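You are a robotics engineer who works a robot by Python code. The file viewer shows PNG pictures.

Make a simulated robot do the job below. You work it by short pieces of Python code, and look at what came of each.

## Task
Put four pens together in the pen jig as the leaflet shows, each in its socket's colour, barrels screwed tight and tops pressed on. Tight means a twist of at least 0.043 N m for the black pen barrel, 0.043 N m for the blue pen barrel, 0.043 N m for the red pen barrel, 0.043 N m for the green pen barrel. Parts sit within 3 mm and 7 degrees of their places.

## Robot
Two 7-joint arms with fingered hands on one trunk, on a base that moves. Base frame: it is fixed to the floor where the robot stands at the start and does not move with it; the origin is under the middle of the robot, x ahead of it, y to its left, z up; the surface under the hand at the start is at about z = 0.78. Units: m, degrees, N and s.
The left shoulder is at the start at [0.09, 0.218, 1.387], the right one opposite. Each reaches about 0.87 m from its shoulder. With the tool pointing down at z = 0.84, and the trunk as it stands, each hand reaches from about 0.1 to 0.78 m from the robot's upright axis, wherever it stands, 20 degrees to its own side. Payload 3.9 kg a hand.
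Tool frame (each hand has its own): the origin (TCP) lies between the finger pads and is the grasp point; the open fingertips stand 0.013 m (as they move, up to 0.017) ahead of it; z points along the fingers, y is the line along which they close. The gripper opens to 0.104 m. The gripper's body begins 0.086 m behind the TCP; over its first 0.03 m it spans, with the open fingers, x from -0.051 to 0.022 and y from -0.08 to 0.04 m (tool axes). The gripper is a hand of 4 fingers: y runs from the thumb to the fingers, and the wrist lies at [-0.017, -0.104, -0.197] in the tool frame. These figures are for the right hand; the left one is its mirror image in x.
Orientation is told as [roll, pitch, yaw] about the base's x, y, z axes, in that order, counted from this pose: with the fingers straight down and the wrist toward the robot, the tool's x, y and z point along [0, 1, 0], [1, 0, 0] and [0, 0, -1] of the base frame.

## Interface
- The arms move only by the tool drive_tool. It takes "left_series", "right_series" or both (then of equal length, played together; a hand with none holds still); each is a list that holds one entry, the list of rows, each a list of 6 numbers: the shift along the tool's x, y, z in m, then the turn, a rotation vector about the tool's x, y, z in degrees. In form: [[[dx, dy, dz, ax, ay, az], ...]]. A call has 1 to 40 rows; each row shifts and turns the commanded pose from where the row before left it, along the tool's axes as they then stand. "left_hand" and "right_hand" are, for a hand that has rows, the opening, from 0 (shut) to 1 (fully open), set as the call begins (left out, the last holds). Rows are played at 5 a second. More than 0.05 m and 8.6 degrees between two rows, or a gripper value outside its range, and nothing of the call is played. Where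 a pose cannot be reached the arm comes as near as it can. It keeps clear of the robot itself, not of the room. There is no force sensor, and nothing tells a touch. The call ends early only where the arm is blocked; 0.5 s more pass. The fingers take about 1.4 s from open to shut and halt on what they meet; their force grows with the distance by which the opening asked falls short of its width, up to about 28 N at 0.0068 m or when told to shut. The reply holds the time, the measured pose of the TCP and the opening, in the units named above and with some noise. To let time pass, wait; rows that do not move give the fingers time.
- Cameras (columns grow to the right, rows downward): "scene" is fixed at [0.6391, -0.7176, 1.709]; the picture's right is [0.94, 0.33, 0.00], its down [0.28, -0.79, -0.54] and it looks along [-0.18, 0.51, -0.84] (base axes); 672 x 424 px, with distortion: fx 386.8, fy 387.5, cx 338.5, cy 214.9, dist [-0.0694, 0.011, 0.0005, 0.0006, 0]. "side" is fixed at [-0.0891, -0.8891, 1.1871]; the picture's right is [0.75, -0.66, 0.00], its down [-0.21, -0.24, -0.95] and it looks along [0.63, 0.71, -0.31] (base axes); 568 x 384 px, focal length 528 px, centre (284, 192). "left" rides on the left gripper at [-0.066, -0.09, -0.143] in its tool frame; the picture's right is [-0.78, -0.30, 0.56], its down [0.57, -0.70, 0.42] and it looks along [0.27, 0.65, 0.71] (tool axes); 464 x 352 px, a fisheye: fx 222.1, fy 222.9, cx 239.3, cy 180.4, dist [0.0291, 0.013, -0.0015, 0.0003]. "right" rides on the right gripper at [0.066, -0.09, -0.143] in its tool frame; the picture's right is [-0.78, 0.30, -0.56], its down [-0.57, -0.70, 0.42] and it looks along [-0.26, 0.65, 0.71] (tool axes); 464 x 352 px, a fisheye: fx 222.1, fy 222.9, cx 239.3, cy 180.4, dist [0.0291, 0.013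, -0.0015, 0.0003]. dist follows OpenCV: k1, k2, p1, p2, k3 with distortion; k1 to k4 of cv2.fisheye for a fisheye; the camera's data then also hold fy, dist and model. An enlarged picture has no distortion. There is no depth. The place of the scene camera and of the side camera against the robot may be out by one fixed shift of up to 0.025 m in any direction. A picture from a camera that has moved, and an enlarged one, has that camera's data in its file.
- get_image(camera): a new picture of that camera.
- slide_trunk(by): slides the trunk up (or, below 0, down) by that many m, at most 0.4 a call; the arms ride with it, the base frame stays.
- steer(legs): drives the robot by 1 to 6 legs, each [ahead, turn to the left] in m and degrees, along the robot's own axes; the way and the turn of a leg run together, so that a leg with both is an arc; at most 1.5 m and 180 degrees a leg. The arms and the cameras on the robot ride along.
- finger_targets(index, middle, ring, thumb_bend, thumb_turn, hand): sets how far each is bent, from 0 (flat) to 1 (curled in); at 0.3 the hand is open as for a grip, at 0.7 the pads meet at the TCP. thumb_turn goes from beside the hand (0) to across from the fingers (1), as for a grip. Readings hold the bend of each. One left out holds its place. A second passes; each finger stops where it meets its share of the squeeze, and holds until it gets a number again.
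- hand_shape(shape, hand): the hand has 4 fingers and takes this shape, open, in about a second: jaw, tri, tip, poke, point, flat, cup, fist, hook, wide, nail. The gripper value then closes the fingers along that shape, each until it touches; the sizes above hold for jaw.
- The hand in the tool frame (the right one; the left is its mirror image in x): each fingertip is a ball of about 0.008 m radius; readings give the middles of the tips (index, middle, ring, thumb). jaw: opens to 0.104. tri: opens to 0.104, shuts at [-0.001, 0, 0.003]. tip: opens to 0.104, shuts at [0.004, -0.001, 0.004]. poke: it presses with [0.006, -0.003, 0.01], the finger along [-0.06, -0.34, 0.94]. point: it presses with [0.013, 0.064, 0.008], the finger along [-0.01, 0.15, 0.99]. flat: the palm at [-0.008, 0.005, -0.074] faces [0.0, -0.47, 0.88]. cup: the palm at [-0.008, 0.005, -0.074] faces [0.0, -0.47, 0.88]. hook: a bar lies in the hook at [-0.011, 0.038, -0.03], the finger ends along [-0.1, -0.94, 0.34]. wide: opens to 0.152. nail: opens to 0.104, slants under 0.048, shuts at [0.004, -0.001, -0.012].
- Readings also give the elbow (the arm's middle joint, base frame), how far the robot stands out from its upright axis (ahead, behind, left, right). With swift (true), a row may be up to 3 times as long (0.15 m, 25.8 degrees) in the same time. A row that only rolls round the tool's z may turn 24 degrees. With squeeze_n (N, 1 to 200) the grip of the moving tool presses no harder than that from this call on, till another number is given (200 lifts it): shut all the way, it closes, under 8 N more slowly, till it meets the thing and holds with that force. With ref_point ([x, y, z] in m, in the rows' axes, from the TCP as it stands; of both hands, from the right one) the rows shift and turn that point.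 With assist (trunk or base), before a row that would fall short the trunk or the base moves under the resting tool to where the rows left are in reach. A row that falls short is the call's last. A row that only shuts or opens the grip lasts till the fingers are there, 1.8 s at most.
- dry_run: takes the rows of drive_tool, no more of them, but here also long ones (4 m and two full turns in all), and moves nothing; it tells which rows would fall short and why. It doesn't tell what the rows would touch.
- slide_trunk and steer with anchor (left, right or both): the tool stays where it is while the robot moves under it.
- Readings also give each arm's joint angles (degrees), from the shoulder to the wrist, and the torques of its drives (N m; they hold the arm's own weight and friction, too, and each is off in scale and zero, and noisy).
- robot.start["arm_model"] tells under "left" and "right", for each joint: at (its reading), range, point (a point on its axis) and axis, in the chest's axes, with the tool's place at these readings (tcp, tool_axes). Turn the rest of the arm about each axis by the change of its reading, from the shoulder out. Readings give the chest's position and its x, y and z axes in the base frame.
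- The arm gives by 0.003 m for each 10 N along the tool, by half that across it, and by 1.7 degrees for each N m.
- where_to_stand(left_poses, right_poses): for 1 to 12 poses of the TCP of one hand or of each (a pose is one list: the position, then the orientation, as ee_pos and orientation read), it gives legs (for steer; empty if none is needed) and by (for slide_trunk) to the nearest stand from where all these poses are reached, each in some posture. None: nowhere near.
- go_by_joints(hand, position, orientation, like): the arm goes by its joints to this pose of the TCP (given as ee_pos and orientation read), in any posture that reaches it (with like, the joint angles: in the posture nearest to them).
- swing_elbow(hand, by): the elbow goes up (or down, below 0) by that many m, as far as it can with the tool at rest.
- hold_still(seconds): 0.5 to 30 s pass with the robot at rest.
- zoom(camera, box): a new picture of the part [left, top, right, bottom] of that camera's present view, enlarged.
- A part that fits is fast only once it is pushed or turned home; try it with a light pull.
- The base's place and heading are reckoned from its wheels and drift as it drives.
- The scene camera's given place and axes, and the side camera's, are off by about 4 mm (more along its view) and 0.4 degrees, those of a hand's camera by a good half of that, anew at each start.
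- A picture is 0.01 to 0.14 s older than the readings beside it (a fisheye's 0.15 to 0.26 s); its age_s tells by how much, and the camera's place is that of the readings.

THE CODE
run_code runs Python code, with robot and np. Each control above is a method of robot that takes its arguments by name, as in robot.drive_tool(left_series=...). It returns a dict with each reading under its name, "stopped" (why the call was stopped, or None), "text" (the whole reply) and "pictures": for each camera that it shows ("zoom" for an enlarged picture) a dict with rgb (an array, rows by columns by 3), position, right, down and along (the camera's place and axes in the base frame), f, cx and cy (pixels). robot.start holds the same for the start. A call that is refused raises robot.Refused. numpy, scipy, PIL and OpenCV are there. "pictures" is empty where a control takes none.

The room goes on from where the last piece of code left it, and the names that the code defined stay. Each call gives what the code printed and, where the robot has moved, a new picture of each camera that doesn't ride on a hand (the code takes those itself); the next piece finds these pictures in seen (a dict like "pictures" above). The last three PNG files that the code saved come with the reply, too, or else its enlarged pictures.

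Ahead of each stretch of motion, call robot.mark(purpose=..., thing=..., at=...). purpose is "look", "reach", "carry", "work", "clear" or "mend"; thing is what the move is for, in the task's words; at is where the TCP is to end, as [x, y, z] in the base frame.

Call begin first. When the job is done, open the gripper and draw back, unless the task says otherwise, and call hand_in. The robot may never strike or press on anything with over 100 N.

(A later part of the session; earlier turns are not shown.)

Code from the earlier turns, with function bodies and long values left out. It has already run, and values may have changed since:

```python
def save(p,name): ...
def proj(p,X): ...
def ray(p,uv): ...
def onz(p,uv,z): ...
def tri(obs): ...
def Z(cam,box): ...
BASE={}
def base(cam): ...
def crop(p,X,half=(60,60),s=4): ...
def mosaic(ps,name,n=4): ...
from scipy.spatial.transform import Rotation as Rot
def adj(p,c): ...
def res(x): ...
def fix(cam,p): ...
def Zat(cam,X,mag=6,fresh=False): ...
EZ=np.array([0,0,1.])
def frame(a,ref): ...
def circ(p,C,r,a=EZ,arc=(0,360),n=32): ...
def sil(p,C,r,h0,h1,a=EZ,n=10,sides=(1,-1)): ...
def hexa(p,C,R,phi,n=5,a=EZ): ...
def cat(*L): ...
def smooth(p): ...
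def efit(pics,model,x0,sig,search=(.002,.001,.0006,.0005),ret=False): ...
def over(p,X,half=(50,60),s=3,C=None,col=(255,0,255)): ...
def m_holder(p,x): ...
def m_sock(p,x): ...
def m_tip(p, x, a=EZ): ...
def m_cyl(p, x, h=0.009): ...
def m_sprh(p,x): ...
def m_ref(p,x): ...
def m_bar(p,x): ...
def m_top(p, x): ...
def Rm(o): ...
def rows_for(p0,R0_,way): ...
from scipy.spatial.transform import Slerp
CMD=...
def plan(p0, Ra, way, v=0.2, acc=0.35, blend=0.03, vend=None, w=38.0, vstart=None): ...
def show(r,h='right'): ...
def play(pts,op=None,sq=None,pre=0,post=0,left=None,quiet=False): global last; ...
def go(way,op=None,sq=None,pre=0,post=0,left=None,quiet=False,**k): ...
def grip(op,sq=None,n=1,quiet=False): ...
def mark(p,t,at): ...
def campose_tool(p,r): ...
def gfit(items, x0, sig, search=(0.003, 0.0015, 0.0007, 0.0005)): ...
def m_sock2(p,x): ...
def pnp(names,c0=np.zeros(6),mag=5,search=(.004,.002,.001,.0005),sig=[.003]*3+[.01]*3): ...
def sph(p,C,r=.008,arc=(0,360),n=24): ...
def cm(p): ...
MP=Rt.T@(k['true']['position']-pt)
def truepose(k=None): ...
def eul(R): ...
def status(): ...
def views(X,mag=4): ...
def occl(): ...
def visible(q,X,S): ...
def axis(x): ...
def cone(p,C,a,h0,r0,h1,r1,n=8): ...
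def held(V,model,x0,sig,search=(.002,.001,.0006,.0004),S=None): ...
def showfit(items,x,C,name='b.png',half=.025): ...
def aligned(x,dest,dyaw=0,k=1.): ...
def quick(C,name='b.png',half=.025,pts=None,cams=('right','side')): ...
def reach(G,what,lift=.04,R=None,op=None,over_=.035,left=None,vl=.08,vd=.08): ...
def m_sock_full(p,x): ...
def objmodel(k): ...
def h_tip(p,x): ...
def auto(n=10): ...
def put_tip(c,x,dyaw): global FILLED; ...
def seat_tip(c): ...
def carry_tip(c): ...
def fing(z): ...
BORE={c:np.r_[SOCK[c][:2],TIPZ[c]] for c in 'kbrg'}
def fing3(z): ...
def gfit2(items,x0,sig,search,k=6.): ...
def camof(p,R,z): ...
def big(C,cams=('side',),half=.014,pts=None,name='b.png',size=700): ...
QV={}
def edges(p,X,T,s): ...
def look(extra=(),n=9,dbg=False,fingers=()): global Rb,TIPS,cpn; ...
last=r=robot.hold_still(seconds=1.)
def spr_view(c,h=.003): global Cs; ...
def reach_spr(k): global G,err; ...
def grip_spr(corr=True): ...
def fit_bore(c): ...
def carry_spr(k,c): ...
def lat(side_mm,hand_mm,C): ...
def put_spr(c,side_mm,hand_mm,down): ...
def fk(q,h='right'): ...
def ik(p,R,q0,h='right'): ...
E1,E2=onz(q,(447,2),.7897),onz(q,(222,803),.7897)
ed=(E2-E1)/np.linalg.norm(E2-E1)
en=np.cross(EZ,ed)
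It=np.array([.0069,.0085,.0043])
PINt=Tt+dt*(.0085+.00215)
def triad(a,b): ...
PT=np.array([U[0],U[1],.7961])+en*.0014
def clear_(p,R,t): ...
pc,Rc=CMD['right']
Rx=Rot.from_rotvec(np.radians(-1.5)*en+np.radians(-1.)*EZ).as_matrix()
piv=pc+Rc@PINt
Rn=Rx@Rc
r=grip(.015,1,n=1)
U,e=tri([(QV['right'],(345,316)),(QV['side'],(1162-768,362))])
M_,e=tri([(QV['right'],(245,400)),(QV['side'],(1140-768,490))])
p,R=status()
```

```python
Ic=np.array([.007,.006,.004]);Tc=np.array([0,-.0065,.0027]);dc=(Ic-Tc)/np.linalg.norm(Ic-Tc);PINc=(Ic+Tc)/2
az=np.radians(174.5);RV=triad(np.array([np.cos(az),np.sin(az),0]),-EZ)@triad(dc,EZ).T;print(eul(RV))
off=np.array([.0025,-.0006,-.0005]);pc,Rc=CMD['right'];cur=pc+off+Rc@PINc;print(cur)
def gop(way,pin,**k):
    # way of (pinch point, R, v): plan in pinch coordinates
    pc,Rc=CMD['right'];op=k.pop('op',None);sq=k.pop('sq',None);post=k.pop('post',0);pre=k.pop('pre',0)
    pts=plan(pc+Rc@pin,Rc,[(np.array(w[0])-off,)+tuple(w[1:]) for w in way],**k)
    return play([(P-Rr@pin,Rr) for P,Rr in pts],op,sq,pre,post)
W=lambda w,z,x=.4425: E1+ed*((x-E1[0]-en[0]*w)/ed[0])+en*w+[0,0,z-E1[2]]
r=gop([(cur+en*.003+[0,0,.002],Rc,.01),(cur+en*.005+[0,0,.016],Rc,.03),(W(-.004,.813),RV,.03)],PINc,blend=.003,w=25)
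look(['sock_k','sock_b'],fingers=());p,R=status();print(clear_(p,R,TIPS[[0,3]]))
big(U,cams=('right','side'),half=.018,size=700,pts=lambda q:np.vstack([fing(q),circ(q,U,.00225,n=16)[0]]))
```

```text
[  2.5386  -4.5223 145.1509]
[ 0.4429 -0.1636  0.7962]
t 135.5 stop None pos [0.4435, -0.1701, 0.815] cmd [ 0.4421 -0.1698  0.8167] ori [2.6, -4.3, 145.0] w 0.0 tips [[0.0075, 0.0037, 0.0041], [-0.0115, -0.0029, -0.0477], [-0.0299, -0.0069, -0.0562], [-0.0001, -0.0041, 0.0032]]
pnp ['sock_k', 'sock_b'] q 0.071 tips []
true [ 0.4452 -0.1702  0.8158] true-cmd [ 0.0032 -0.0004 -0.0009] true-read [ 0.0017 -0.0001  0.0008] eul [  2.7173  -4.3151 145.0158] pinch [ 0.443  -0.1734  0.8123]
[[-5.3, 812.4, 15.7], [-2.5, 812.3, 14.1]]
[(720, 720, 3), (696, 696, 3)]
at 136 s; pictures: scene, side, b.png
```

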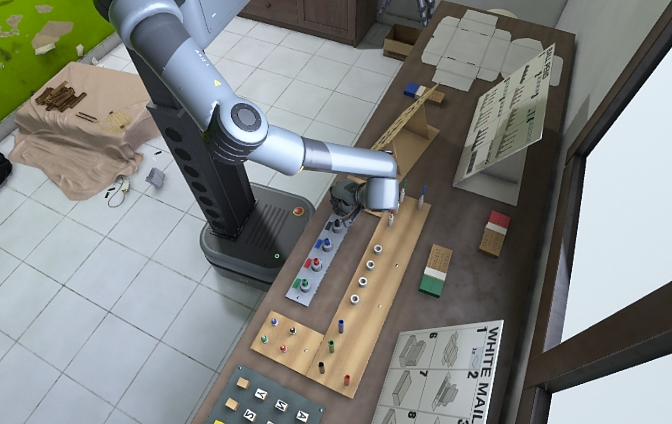

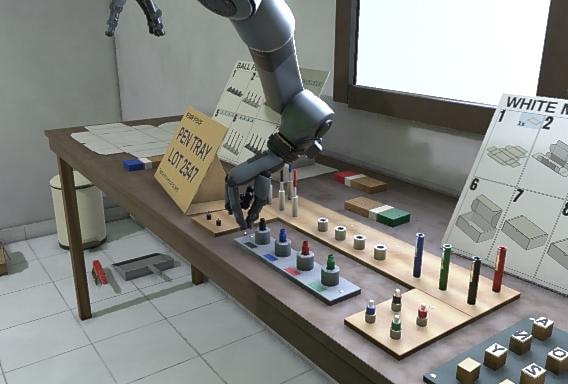

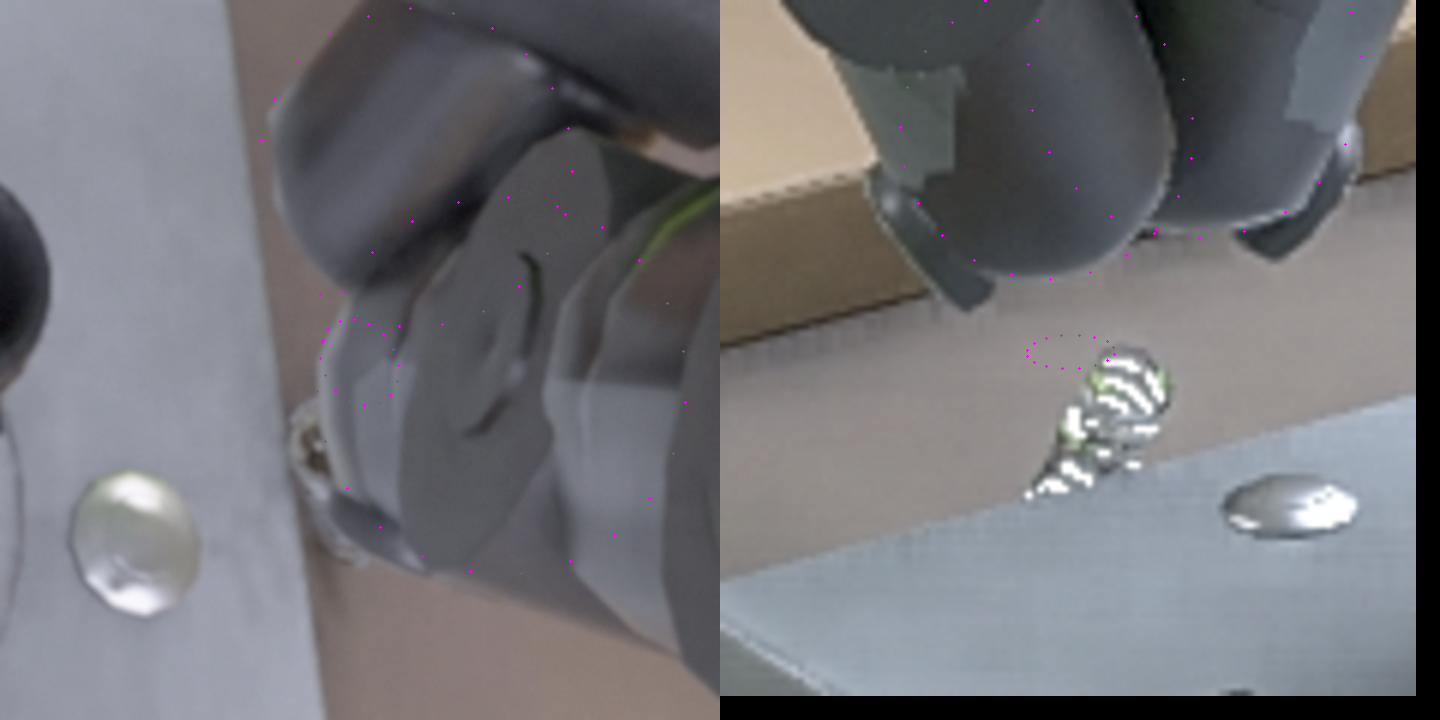

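```python
q=QV['side'];d=ray(q,(1130-720,385))
for w in(-.0005,-.001,-.0015):
    t=(w-(q['position']-E1)@en)/(d@en);X=q['position']+t*d;print(X,proj(QV['right'],X))
print(tri([(q,(410,385)),(QV['right'],(333,442))]))
for z in(.7812,.782):
    X=onz(QV['right'],(368,528),z);print(X,(X-E1)@en,proj(q,X))
big(U,cams=('scene',),half=.02,size=500)
print(p+R@TIPS[0],p+R@TIPS[3])
```

```text
[ 0.4455 -0.1702  0.7951] [[343.5219 448.5517]]
[ 0.4451 -0.1706  0.7954] [[336.5162 440.7845]]
[ 0.4448 -0.1711  0.7956] [[329.4895 432.9941]]
(array([ 0.4451, -0.1708,  0.7953]), [8.942897998026572e-05, 8.942897998035632e-05])
[ 0.4457 -0.1604  0.7812] 0.009290830389374881 [[304.9595 575.6649]]
[ 0.4459 -0.1609  0.782 ] 0.008770175177236942 [[314.3818 563.4973]]
[(504, 504, 3)]
[ 0.4376 -0.1743  0.8124] [ 0.4484 -0.1725  0.8123]
at 136 s; pictures: b.png
```

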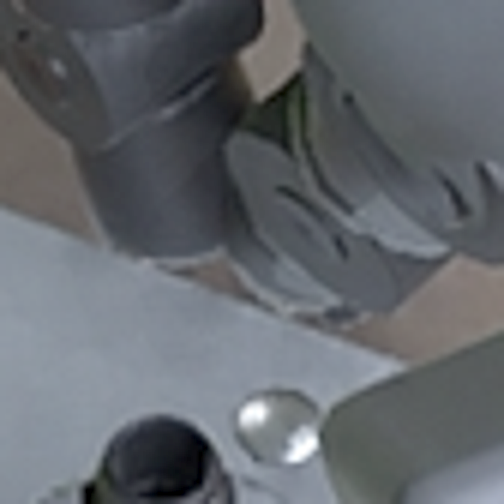

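```python
R143=Rm([0,0,143]);tgt=np.array([.445,-.164,.828])
mark('look','fallen spring',tgt)
r=go([(tgt,R143,.04)])
r=robot.hand_shape(shape='nail',hand='right')
r=grip(0,3,n=2);print(r['right_bend'])
look(['sock_k','sock_b']);p,R=status()
big(p+R@[.004,0,-.009],cams=('right','side'),half=.018,size=760,pts=fing)
```

```text
t 136.6 stop None pos [0.4455, -0.1637, 0.8274] cmd [ 0.445 -0.164  0.828] ori [-0.1, -0.2, 143.0] w 0.0 tips [[0.0075, 0.0037, 0.0041], [-0.0115, -0.0029, -0.0477], [-0.0299, -0.0069, -0.0562], [-0.0001, -0.0041, 0.0032]]
t 141.7 stop None pos [0.4455, -0.1634, 0.8273] cmd [ 0.445 -0.164  0.828] ori [-0.1, -0.2, 143.0] w 0.0 tips [[0.0068, 0.0044, -0.0109], [-0.0116, -0.0037, -0.0468], [-0.0304, -0.0065, -0.0544], [-0.0002, -0.0077, -0.013]]
[0.76, 0.93, 0.95, 0.55, 1.0]
pnp ['sock_k', 'sock_b'] q 0.087 tips []
true [ 0.4475 -0.164   0.8276] true-cmd [ 0.0025  0.     -0.0004] true-read [ 0.002  -0.0006  0.0003] eul [  0.0249  -0.2073 142.9961] pinch [ 0.4469 -0.1676  0.8396]
[(822, 822, 3), (708, 708, 3)]
at 142 s; pictures: scene, side, b.png
```

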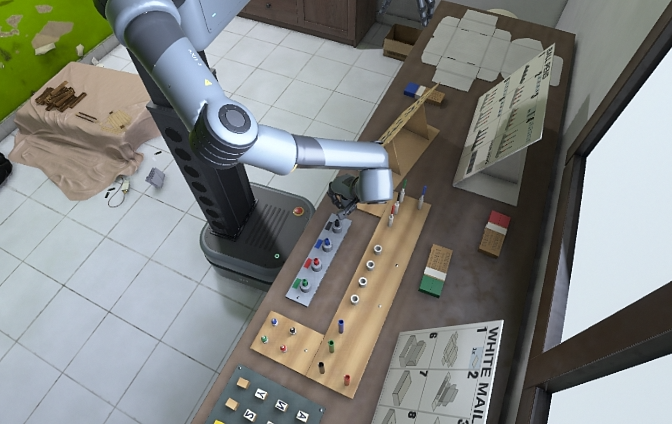

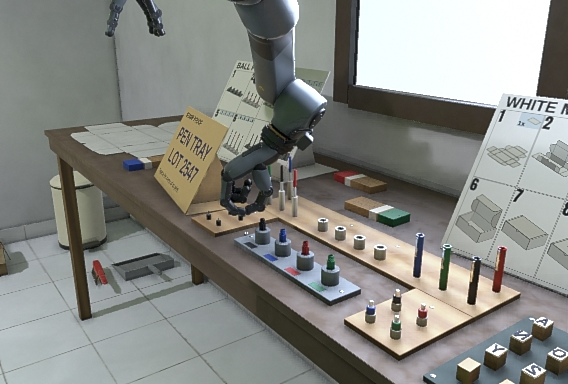

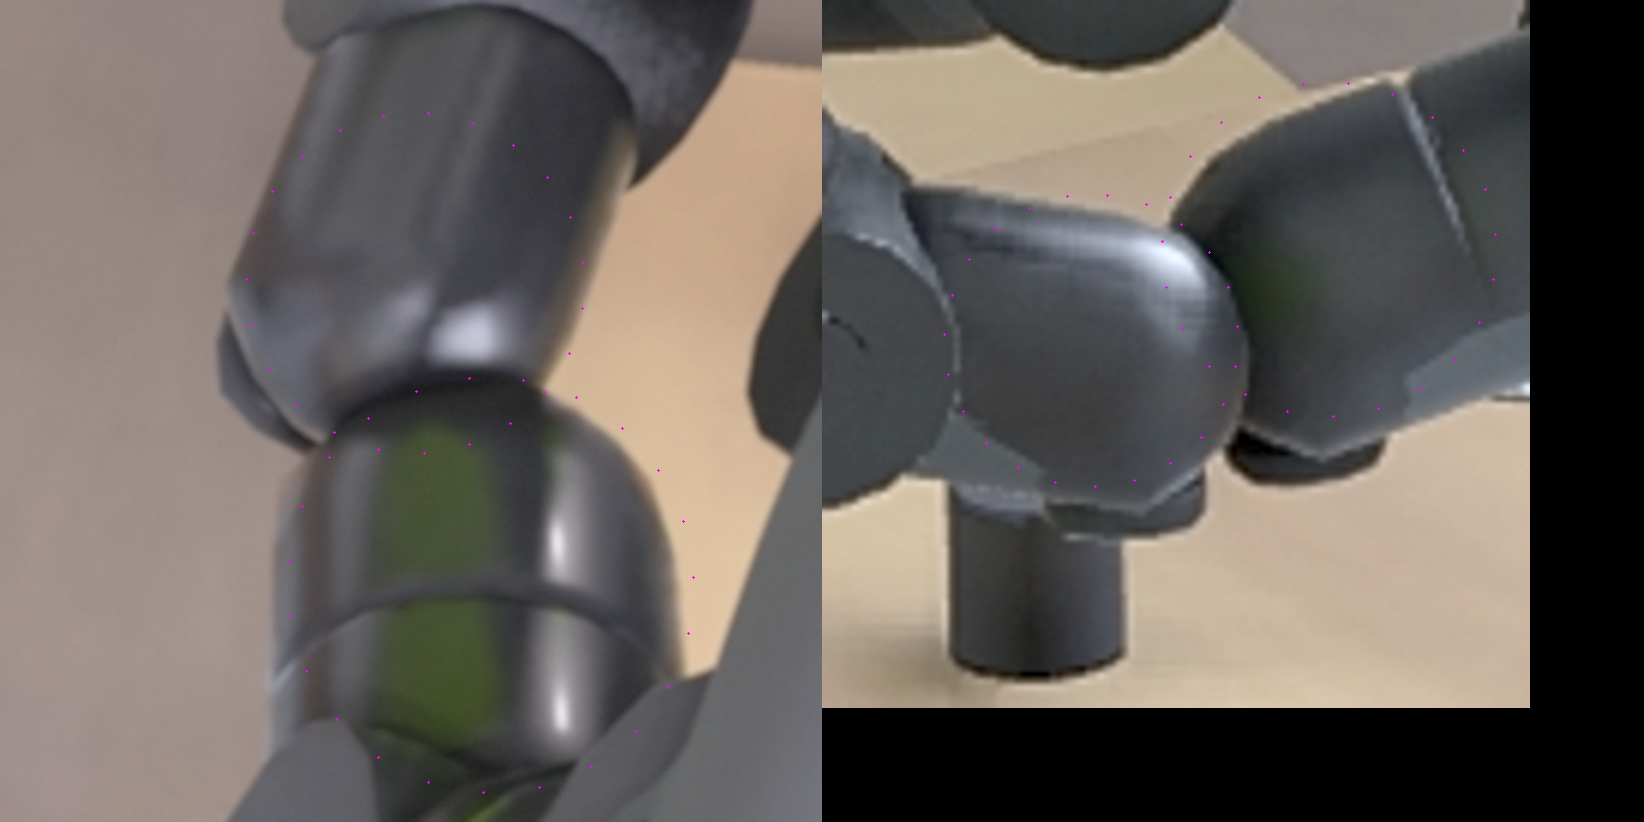

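```python
RN=Rm([0,0,174.5]);NP=np.array([.002,.0042,-.002])
off=np.array([.0026,-.0002,-.0004]);U=np.array([.4451,-.1708,.7953])
W=lambda w,z: U+en*(w-(U-E1)@en)+[0,0,z-U[2]]
mark('mend','fallen spring',W(-.007,.793)-RN@NP)
r=gop([(W(-.007,.815),RN,.04),(W(-.007,.7945),RN,.025)],NP,blend=.008,w=30)
look(['sock_k','sock_b']);p,R=status();X=p+R@NP;print('pusher',X,(X-E1)@en,(X-U)@ed)
def nailpts(q):
    p,R=truepose();return np.array([p+R@[x,y,-.002] for x in(.002,.012) for y in np.linspace(-.0005,.0075,6)])
big(U+[0,-.004,.003],cams=('right','side'),half=.02,size=700,pts=lambda q:np.vstack([fing(q),nailpts(q)]))
```

```text
t 144.1 stop None pos [0.4472, -0.1751, 0.7902] cmd [ 0.4463 -0.1748  0.7929] ori [0.1, 0.1, 174.6] w 0.0 tips [[0.0071, 0.0036, -0.0116], [-0.0116, -0.0032, -0.052], [-0.0299, -0.0061, -0.0603], [-0.0002, -0.0077, -0.013]]
pnp ['sock_k', 'sock_b', 'sock_r', 'spr4', 'spr3'] q 0.073 tips []
true [ 0.4489 -0.175   0.793 ] true-cmd [ 0.0026 -0.0002  0.0001] true-read [0.0017 0.0001 0.0028] eul [  0.0134   0.0513 174.6445] pinch [ 0.4506 -0.1786  0.8053]
pusher [ 0.4446 -0.1766  0.7949] -0.0069685590052898 4.263856585339574e-05
[(580, 580, 3), (650, 650, 3)]
at 144 s; pictures: scene, side, b.png
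```

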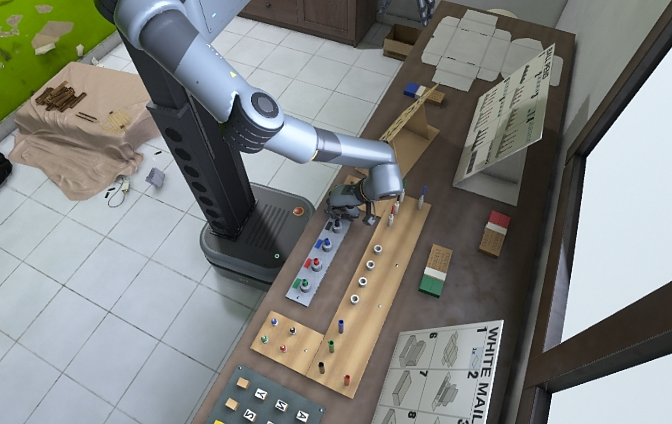

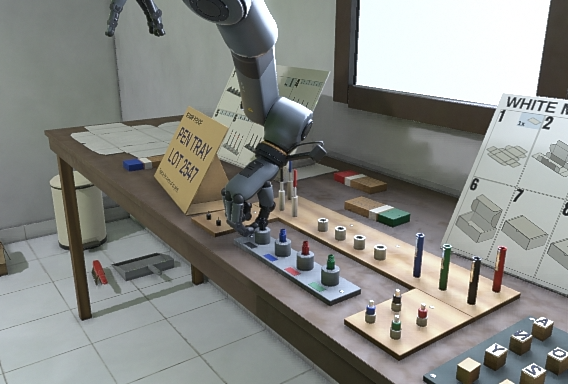

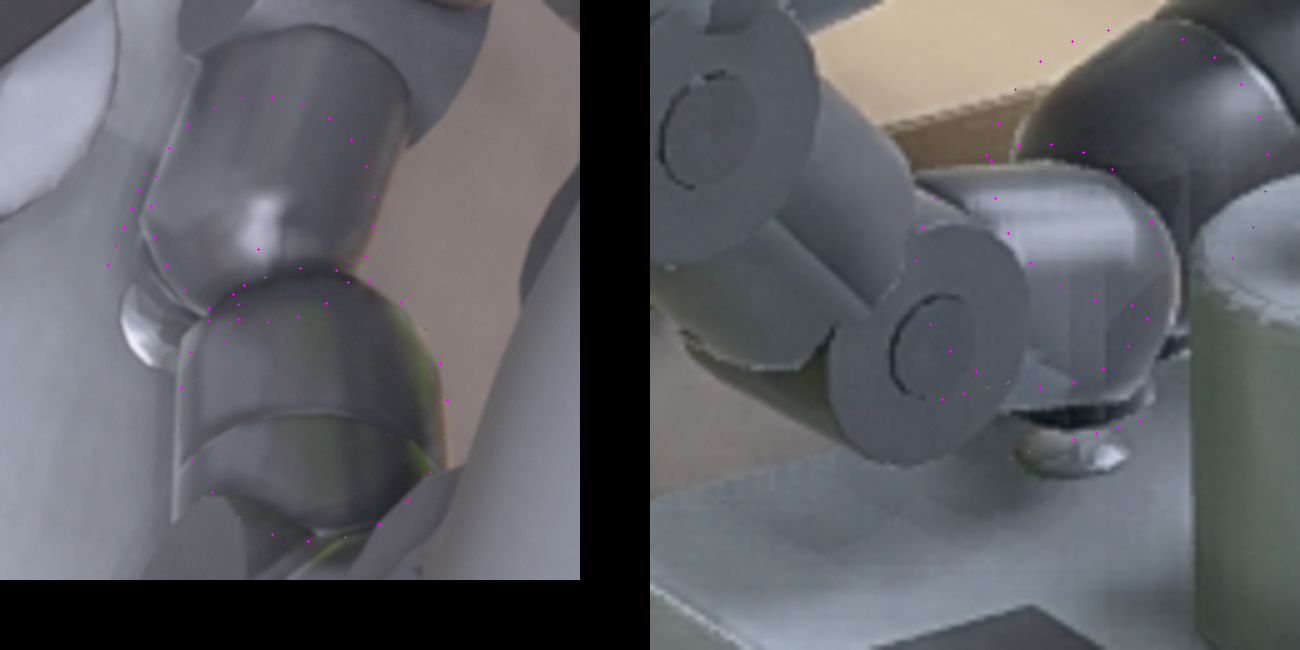

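```python
pc,Rc=CMD['right'];mark('mend','fallen spring',pc+en*.0125)
r=go([(pc+en*.003-[0,0,.0012],Rc,.006),(pc+en*.007+[0,0,.0004],Rc,.005),(pc+en*.0125+[0,0,.0014],Rc,.004)],blend=.001,post=1)
look(['sock_k','sock_b']);p,R=status();X=p+R@NP;print('pusher',X,(X-E1)@en,(X-U)@ed)
big(U+[0,.004,-.003],cams=('right','side'),half=.022,size=600,name='a.png')
pc,Rc=CMD['right']
r=go([(pc-en*.003+[0,0,.001],Rc,.008),(pc-en*.006+[0,0,.024],Rc,.03)],blend=.002)
look(['sock_k','sock_b']);p,R=status()
big(U+[0,.010,-.005],cams=('right','side'),half=.022,size=700)
```

```text
t 147.4 stop None pos [0.448, -0.1626, 0.7918] cmd [ 0.4475 -0.1624  0.7943] ori [0.1, 0.1, 174.6] w 0.0 tips [[0.0071, 0.0036, -0.0116], [-0.0116, -0.0032, -0.052], [-0.0299, -0.0061, -0.0603], [-0.0002, -0.0077, -0.013]]
pnp ['sock_k', 'sock_b', 'sock_r', 'spr4', 'spr3'] q 0.094 tips []
true [ 0.4498 -0.1631  0.7931] true-cmd [ 0.0023 -0.0007 -0.0012] true-read [ 0.0018 -0.0005  0.0013] eul [  0.0425   0.04   174.6574] pinch [ 0.4515 -0.1667  0.8054]
pusher [ 0.4455 -0.1647  0.7951] 0.00495480110333137 -0.00024947818623149894
[(624, 624, 3), (568, 568, 3)]
t 149.2 stop None pos [0.447, -0.1691, 0.8144] cmd [ 0.4469 -0.1684  0.8183] ori [0.0, 0.1, 174.6] w 0.0 tips [[0.0071, 0.0036, -0.0116], [-0.0116, -0.0032, -0.052], [-0.0299, -0.0061, -0.0603], [-0.0002, -0.0077, -0.013]]
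pnp ['sock_k', 'sock_b', 'sock_r', 'spr4', 'spr3'] q 0.094 tips []
true [ 0.4491 -0.1694  0.8161] true-cmd [ 0.0022 -0.001  -0.0022] true-read [ 0.0021 -0.0003  0.0017] eul [  0.0015   0.0311 174.629 ] pinch [ 0.4508 -0.173   0.8284]
[(834, 834, 3), (700, 700, 3)]
at 149 s; pictures: scene, side, a.png, b.png
```

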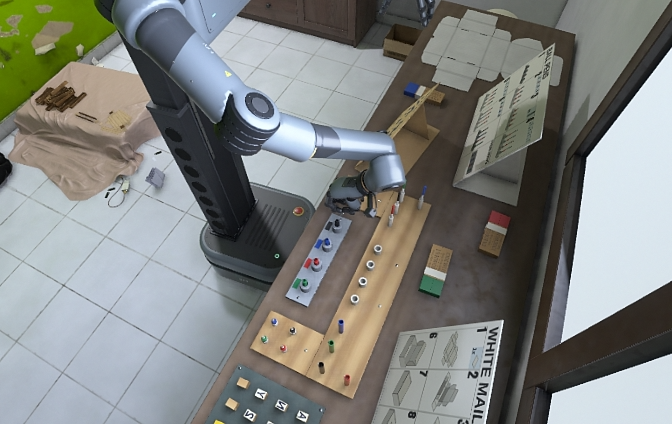

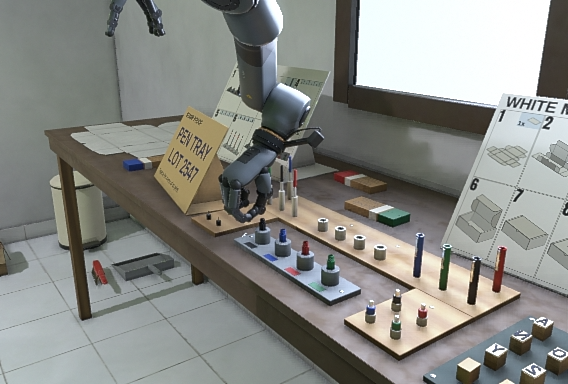

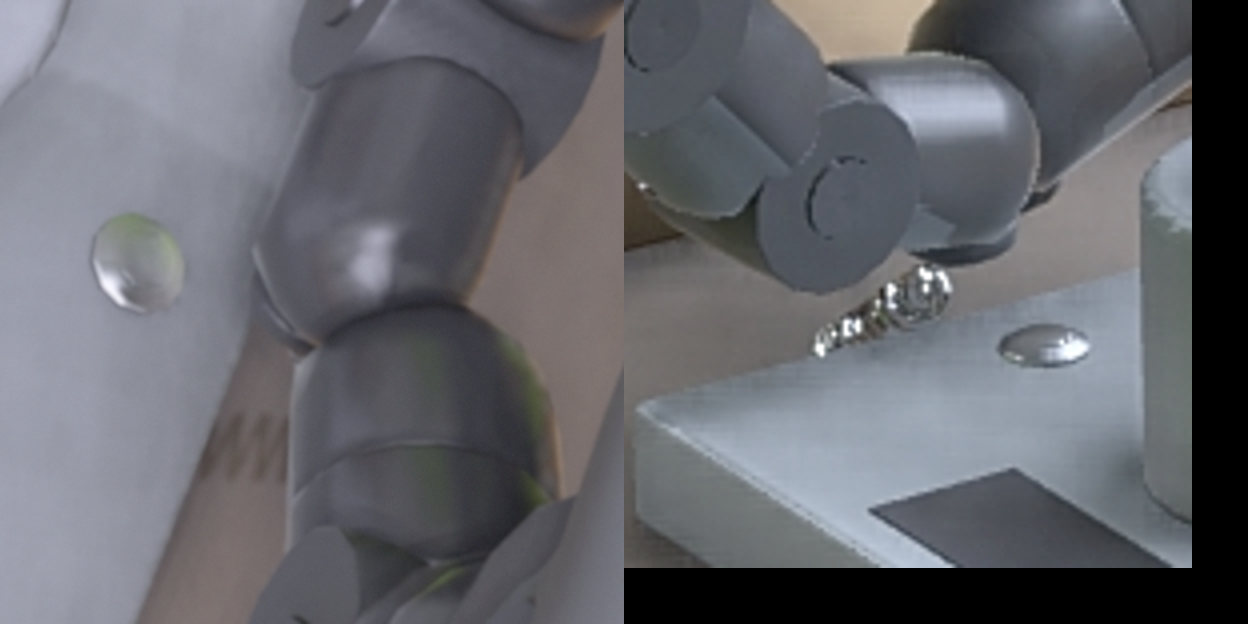

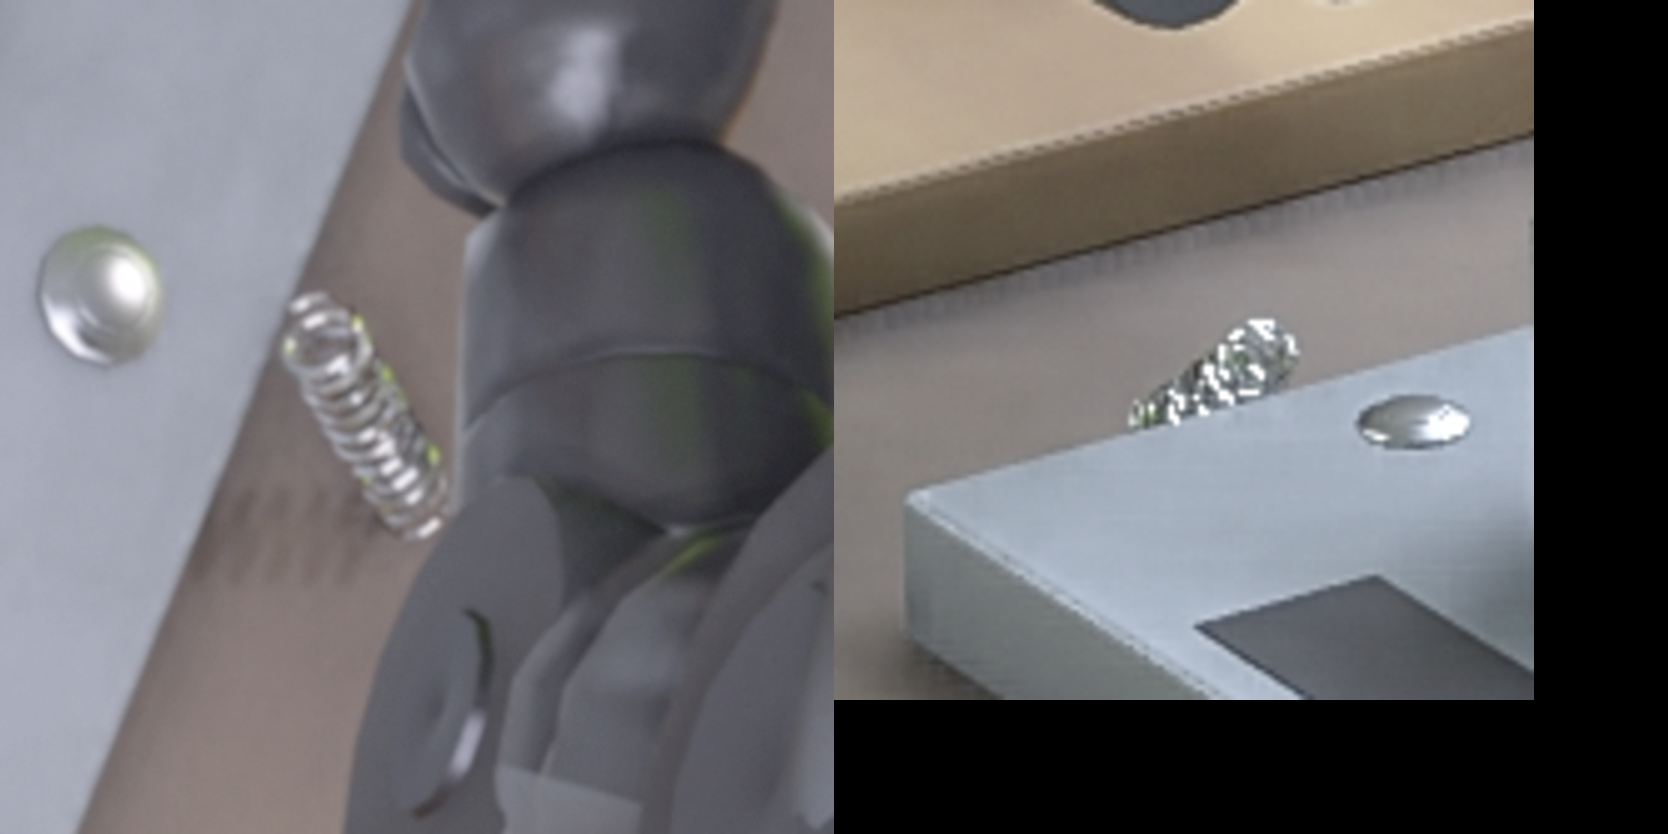

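```python
U,e=tri([(QV['right'],(328,338)),(QV['side'],(1262-834,352))]);print(U,e,(U-E1)@en)
Lw,e=tri([(QV['right'],(410,500)),(QV['side'],(1160-834,425))]);print(Lw,e,(Lw-E1)@en)
off=np.array([.0023,-.0006,-.0008])
mark('mend','fallen spring',W(.0075,.792)-RN@NP)
r=gop([(W(-.0065,.803),RN,.03),(W(-.0065,.7925),RN,.015)],NP,blend=.004)
look(['sock_k','sock_b']);p,R=status();X=p+R@NP;print('pusher',X,(X-E1)@en,(X-U)@ed)
big(U+[0,-.004,.003],cams=('right','side'),half=.02,size=700,pts=lambda q:np.vstack([fing(q),nailpts(q)]))
```

```text
[ 0.445  -0.1685  0.7928] [0.00026358618679418126, 0.0002635861867942456] 0.001144604049331614
[ 0.4461 -0.1566  0.7836] [5.069214431940697e-05, 5.069214431952194e-05] 0.0130946302308528
t 150.9 stop None pos [0.4472, -0.1747, 0.7897] cmd [ 0.4463 -0.1739  0.7913] ori [0.1, 0.1, 174.6] w 0.0 tips [[0.0071, 0.0036, -0.0116], [-0.0116, -0.0032, -0.052], [-0.0299, -0.0061, -0.0603], [-0.0002, -0.0077, -0.013]]
pnp ['sock_k', 'sock_b', 'sock_r', 'spr4', 'spr3'] q 0.082 tips []
true [ 0.4488 -0.1745  0.7921] true-cmd [ 0.0025 -0.0006  0.0008] true-read [0.0016 0.0002 0.0024] eul [  0.0236   0.0525 174.6346] pinch [ 0.4505 -0.1781  0.8044]
pusher [ 0.4445 -0.1761  0.7941] -0.006462121319151201 0.0001859278933035022
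[(580, 580, 3), (650, 650, 3)]
at 151 s; pictures: scene, side, b.png
```

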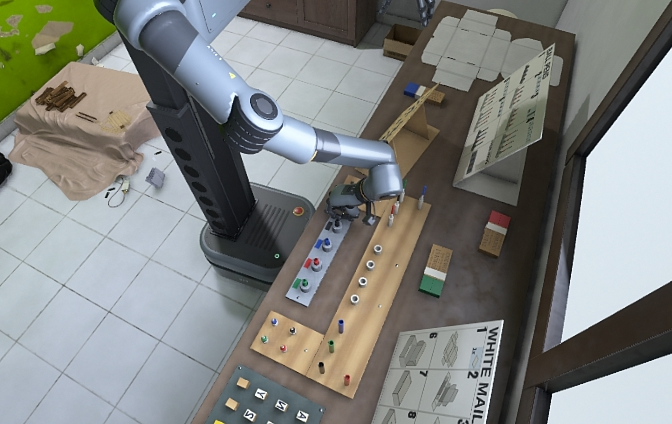

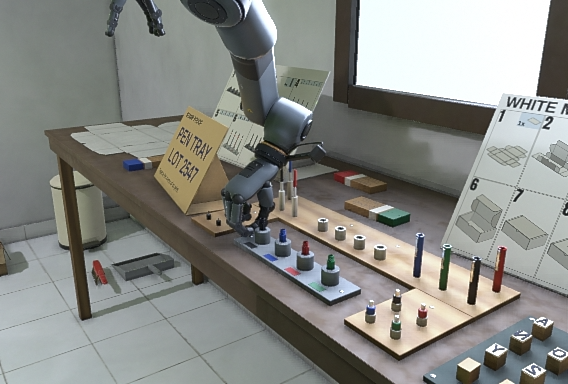

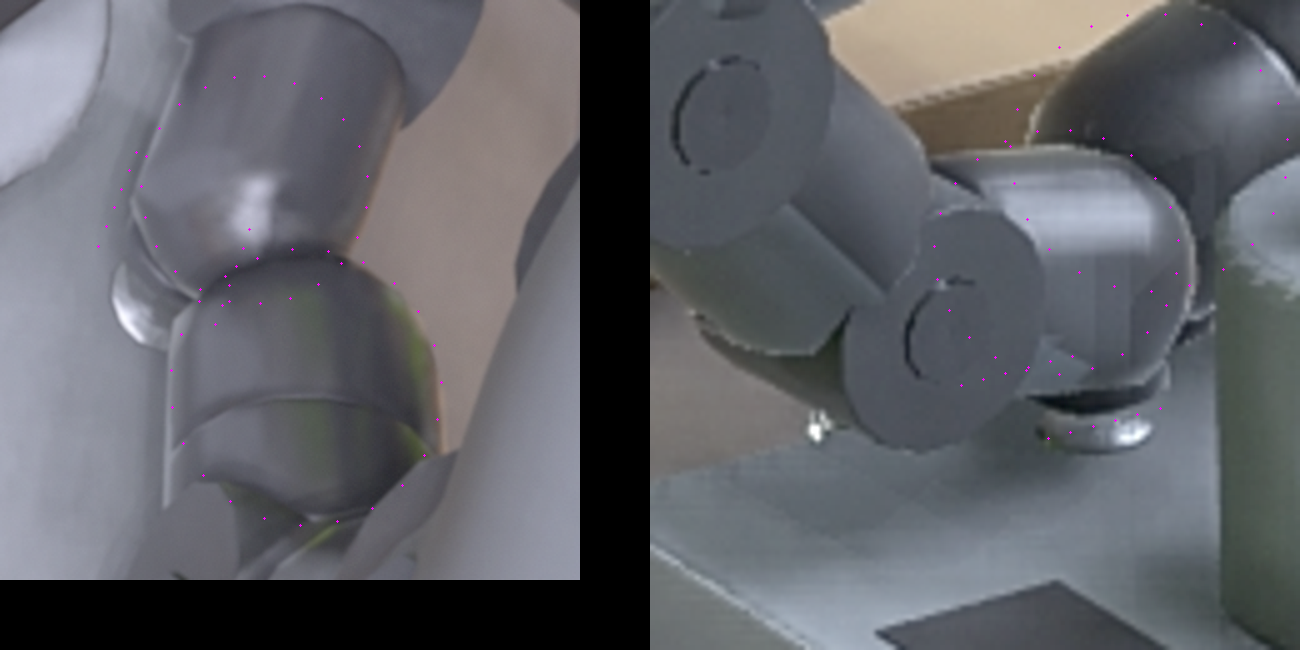

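```python
pc,Rc=CMD['right']
r=go([(pc+en*.003-[0,0,.002],Rc,.006),(pc+en*.0065-[0,0,.003],Rc,.006),(pc+en*.0135-[0,0,.003],Rc,.005)],blend=.001,post=1)
look(['sock_k','sock_b']);p,R=status();X=p+R@NP;print('pusher',X,(X-E1)@en,(X-U)@ed)
big(U+[0,.008,-.003],cams=('right','side'),half=.025,size=600,name='a.png')
```

```text
t 154.0 stop None pos [0.4486, -0.1613, 0.7871] cmd [ 0.4477 -0.1605  0.7883] ori [0.1, 0.1, 174.6] w 0.0 tips [[0.0073, 0.0026, -0.0113], [-0.0116, -0.0032, -0.052], [-0.0299, -0.0061, -0.0603], [0.0014, -0.0079, -0.0129]]
pnp ['sock_k', 'sock_b', 'sock_r', 'spr3'] q 0.098 tips []
true [ 0.4501 -0.1619  0.7877] true-cmd [ 0.0025 -0.0015 -0.0006] true-read [ 0.0015 -0.0006  0.0006] eul [  0.0511   0.0384 174.6792] pinch [ 0.4524 -0.1665  0.7998]
pusher [ 0.4458 -0.1635  0.7897] 0.006129978047118419 0.00025266513295484896
[(720, 720, 3), (640, 640, 3)]
at 154 s; pictures: scene, side, a.png
```

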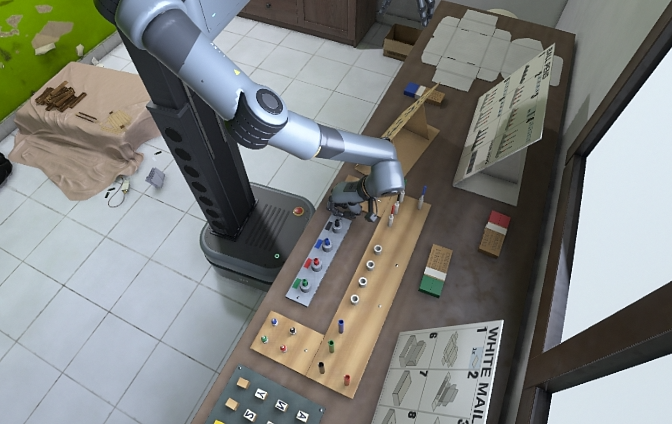

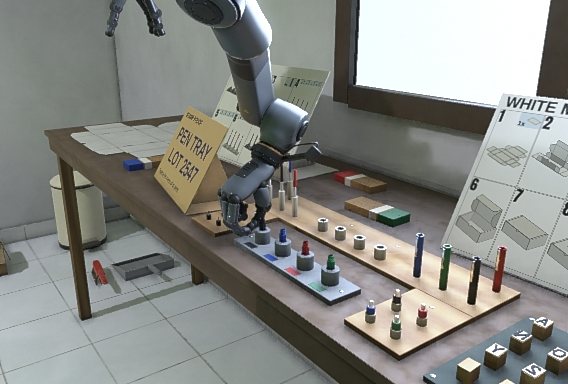

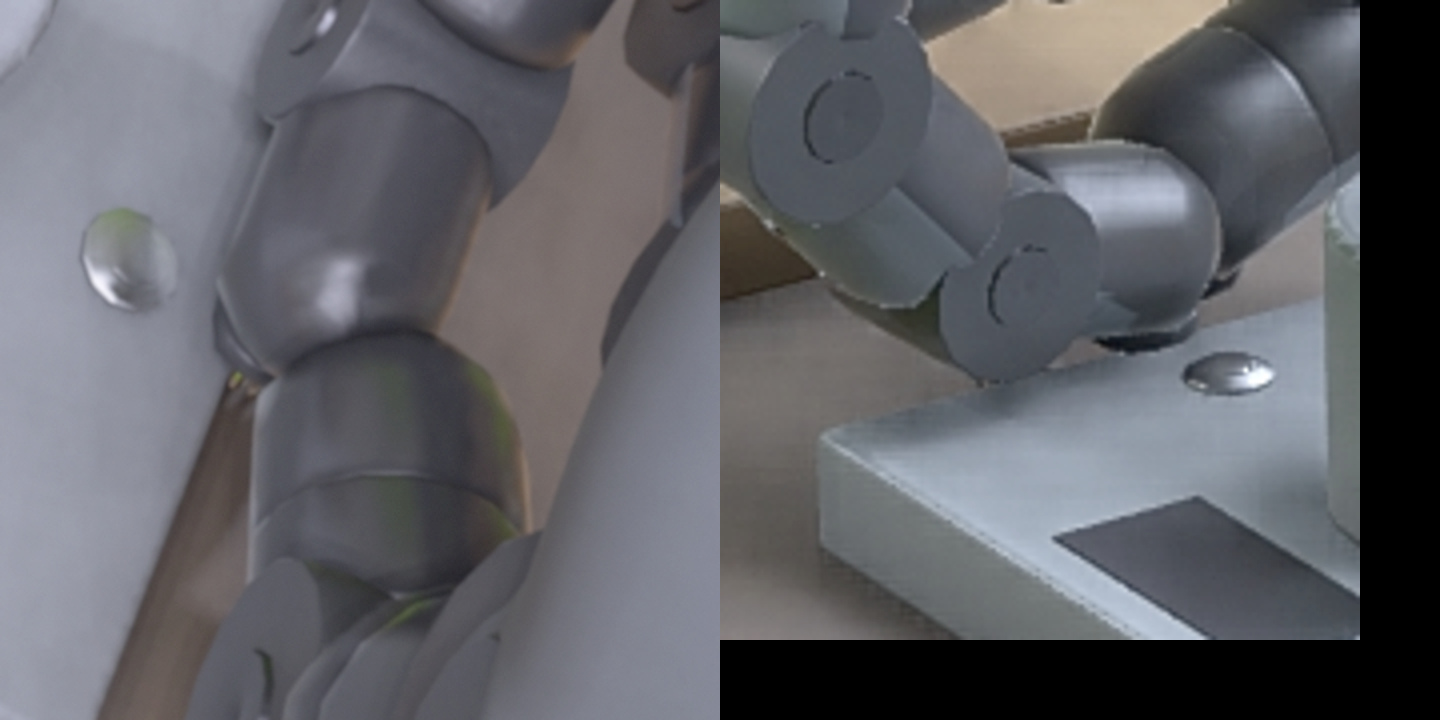

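```python
pc,Rc=CMD['right']
r=go([(pc+[0,0,.005],Rc,.012),(pc+en*.004+[0,0,.028],Rc,.035)],blend=.003)
r=grip(.16,5)
look(['sock_k','sock_b']);p,R=status()
big(np.array([.446,-.157,.783]),cams=('right','side'),half=.025,size=700)
```

```text
t 155.6 stop None pos [0.4485, -0.1574, 0.8148] cmd [ 0.4481 -0.1565  0.8163] ori [0.1, 0.1, 174.6] w 0.0 tips [[0.0073, 0.0026, -0.0113], [-0.0116, -0.0032, -0.052], [-0.0299, -0.0061, -0.0603], [0.0014, -0.0079, -0.0129]]
t 156.7 stop None pos [0.4487, -0.1572, 0.8148] cmd [ 0.4481 -0.1565  0.8163] ori [0.1, 0.1, 174.6] w 0.0157 tips [[0.0089, 0.0146, -0.0119], [-0.0119, -0.0025, -0.0463], [-0.0289, -0.0072, -0.0542], [0.0006, -0.017, -0.0135]]
pnp ['sock_k', 'sock_b', 'sock_r', 'spr4', 'spr3'] q 0.076 tips []
true [ 0.4505 -0.1578  0.8156] true-cmd [ 0.0025 -0.0013 -0.0007] true-read [ 0.0018 -0.0006  0.0008] eul [  0.1082   0.0343 174.6522] pinch [ 0.4513 -0.1626  0.8283]
[(612, 612, 3), (632, 632, 3)]
at 157 s; pictures: scene, side, b.png
```

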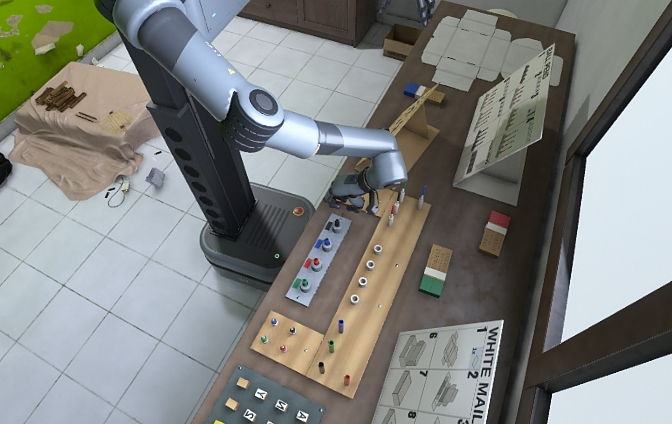

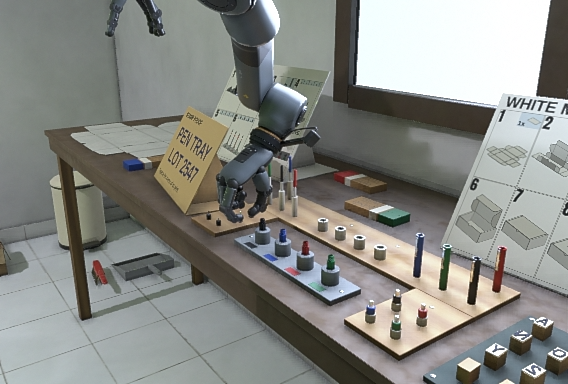

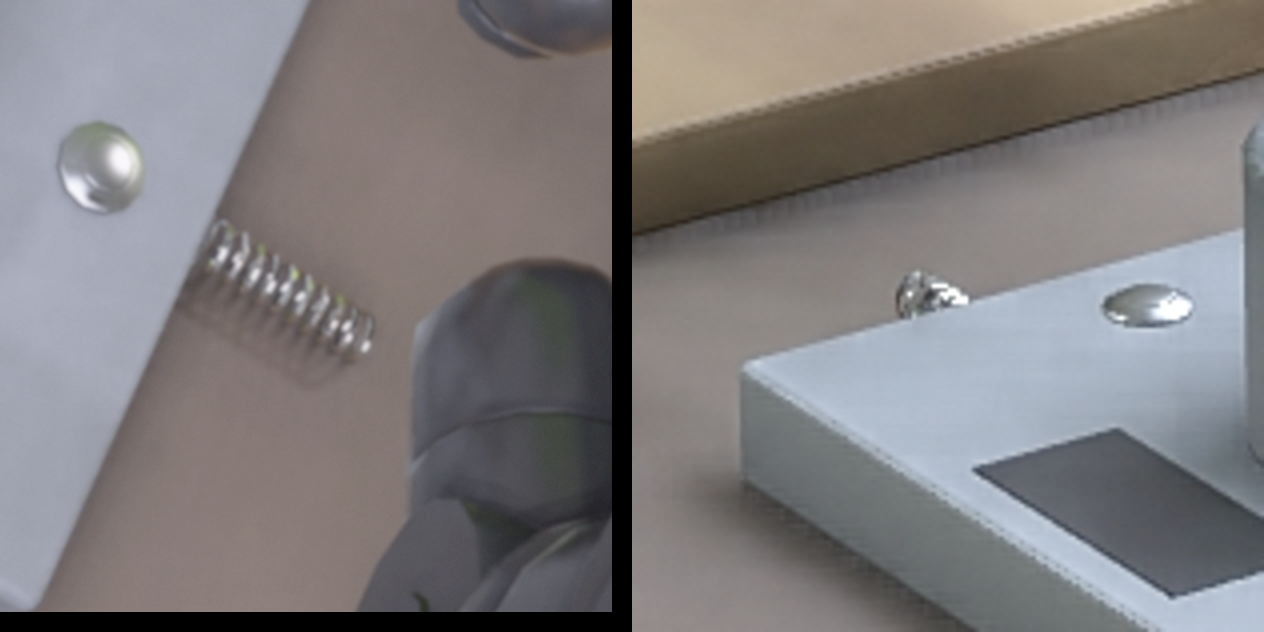

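```python
A,e=tri([(QV['right'],(365,337)),(QV['side'],(915-632,295))]);print(A,e,(A-E1)@en)
A=onz(QV['right'],(368,338),.7823);B=onz(QV['right'],(215,243),.7823);print(A,B,(A-E1)@en,(B-E1)@en,np.degrees(np.arctan2(*(A-B)[1::-1])))
def Rlevel(az,tilt=90):
    a=np.radians(az);t=np.radians(tilt);h=np.array([np.cos(a),np.sin(a),0])
    z=h*np.sin(t)-EZ*np.cos(t);x=-EZ*np.sin(t)-h*np.cos(t);return np.c_[x,np.cross(z,x),z]
cb=fix('scene',BASE['scene']);print('table edge',[onz(cb,uv,.78) for uv in[(300,253),(256,318),(215,392)]])
p0,Rc=CMD['right'];q0=np.array(last['right_joint angles'])
for az in(-40,-20,0,20,40,60):
    RL=Rlevel(az);P=BORE['g']+[0,0,.02]-RL@[0,0,-.0045];sl=Slerp([0,1],Rot.from_matrix([Rc,RL]))
    a=p0+[0,0,.16];b=P+[0,0,.10]
    way=[(a,Rc)]+[(a+(b-a)*k/6,sl(k/6).as_matrix()) for k in range(1,7)]+[(P,RL)]
    r=robot.dry_run(right_series=[rows_for(p0,Rc,way)]);q=q0.copy()
    for pp,RR in way:q,e=ik(pp,RR,q)
    print(az,np.degrees(Rot.from_matrix(Rc.T@RL).magnitude()).round(),r['text'].split('\n')[0][:200],q.round(0),round(e,1),fk(q)[2][[3,5]].round(2).tolist(),'cam',(P+RL@MP).round(3))
```

```text
[ 0.4464 -0.1517  0.7833] [0.0003414770689628102, 0.00034147706896279166] 0.017946017180668867
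[ 0.4456 -0.1507  0.7823] [ 0.4444 -0.1661  0.7823] 0.018916696926563444 0.0034510237940767454 85.52233753370322
table edge [array([ 0.3789, -0.3086,  0.78  ]), array([ 0.3453, -0.5078,  0.78  ]), array([ 0.3319, -0.6917,  0.78  ])]
-40 142.0 every row is in reach [-25.  16. -11.  79.  21.  37. -96.] 0.0 [[-0.03, -0.29, 1.11], [0.22, -0.35, 0.87]] cam [ 0.27  -0.38   0.789]
-20 129.0 right hand would fall short: row 7, 8 (row 7: joint 7 at its end (1 is at the shoulder); short by 0.034 m and 17.0 degrees; another posture of the arm reaches the last pose; with assist the robot look [  14.   61.  -90.   80.   82.   74. -106.] 0.0 [[0.13, -0.46, 1.21], [0.22, -0.43, 0.87]] cam [ 0.273 -0.436  0.789]
0 117.0 right hand would fall short: row 7, 8 (row 7: joint 7 at its end (1 is at the shoulder); short by 0.042 m and 20.0 degrees; another posture of the arm reaches the last pose; with assist the robot look [ -12.    4.   39.   88.   90.  -77. -171.] 55.8 [[0.03, -0.26, 1.09], [0.25, -0.49, 0.95]] cam [ 0.296 -0.488  0.789]
20 107.0 right hand would fall short: row 6, 7, 8 (row 6: joint 7 at its end (1 is at the shoulder); short by 0.013 m and 6.0 degrees; another posture of the arm reaches the last pose; with assist the robot lo [  -4.   12.   41.   77.   90.  -95. -171.] 64.1 [[0.07, -0.3, 1.09], [0.29, -0.54, 0.95]] cam [ 0.335 -0.529  0.789]
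40 98.0 right hand would fall short: row 6, 7, 8 (row 6: joint 7 at its end (1 is at the shoulder); short by 0.029 m and 12.0 degrees; the last pose is in reach with the trunk moved by -0.15 m; with assist th [   2.   19.   38.   67.   90. -108. -171.] 72.2 [[0.1, -0.33, 1.1], [0.33, -0.56, 0.96]] cam [ 0.386 -0.555  0.789]
60 93.0 right hand would fall short: row 5, 6, 7, 8 (row 5: joint 6, 7 at its end (1 is at the shoulder); short by 0.007 m and 3.0 degrees; the last pose is in reach with the trunk moved by -0.25 m; with assi [   5.   26.   28.   62.   93. -114. -171.] 75.5 [[0.12, -0.36, 1.12], [0.37, -0.57, 0.98]] cam [ 0.442 -0.561  0.789]
at 157 s; pictures: scene, side
```

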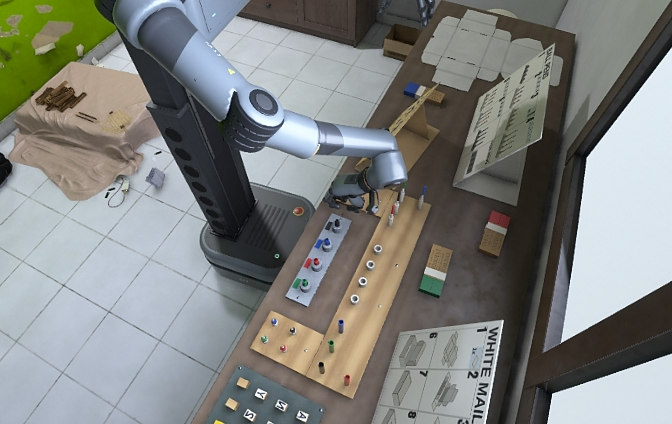

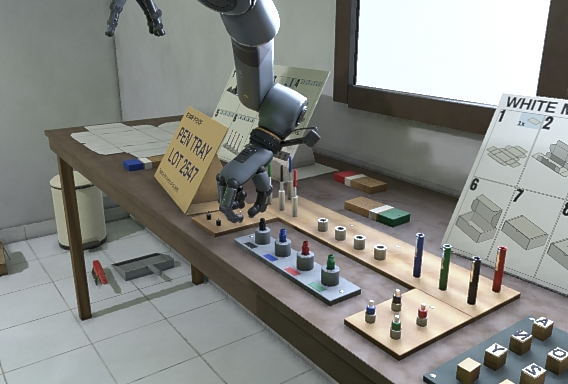

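```python
def path_level(p0,Rc,az,mid,tilt=90,h=.13):
    RL=Rlevel(az,tilt);P=BORE['g']+[0,0,.02]-RL@[0,0,-.0045];Rmid=Rlevel(*mid)
    a=np.r_[p0[:2],.93];m=np.array([.43,-.33,.97]);b=P+[0,0,h*.6]
    return [(a,Rc),(m,Rmid),(b,RL),(P,RL)]
for az,mid in[(-15,(-15,0)),(-15,(-15,20)),(-15,(-40,30)),(-15,(-50,50)),(-20,(-45,60))]:
    way=path_level(p0,Rc,az,mid);pts=plan(p0,Rc,way,v=.2,w=60)
    r=robot.dry_run(right_series=[rows_for(p0,Rc,pts)]);q=q0.copy();Q=[]
    for pp,RR in pts:q,e=ik(pp,RR,q);Q.append(q)
    print(az,mid,len(pts),r['text'].split('\n')[0][:230],q.round(0),round(e,1),np.abs(np.diff(Q,axis=0)).max().round(),fk(q)[2][[3,5]].round(2).tolist())
```

```text
-15 (-15, 0) 24 every row is in reach [  11.   61.  -87.   77.   73.   72. -101.] 0.0 30.0 [[0.12, -0.46, 1.21], [0.22, -0.45, 0.87]]
-15 (-15, 20) 22 every row is in reach [  17.   61.  -96.   77.   79.   76. -102.] 0.0 15.0 [[0.14, -0.46, 1.22], [0.22, -0.45, 0.87]]
-15 (-40, 30) 24 every row is in reach [-19.  23.  -8.  61. -14.  57. -62.] 0.0 29.0 [[-0.0, -0.33, 1.11], [0.22, -0.45, 0.87]]
-15 (-50, 50) 24 every row is in reach [-17.  16.   5.  57. -31.  61. -55.] 0.0 24.0 [[0.01, -0.3, 1.1], [0.22, -0.45, 0.87]]
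-20 (-45, 60) 23 every row is in reach [-20.  15.   1.  62. -23.  55. -60.] 0.0 26.0 [[-0.01, -0.3, 1.1], [0.22, -0.43, 0.87]]
at 157 s; pictures: scene, side
```

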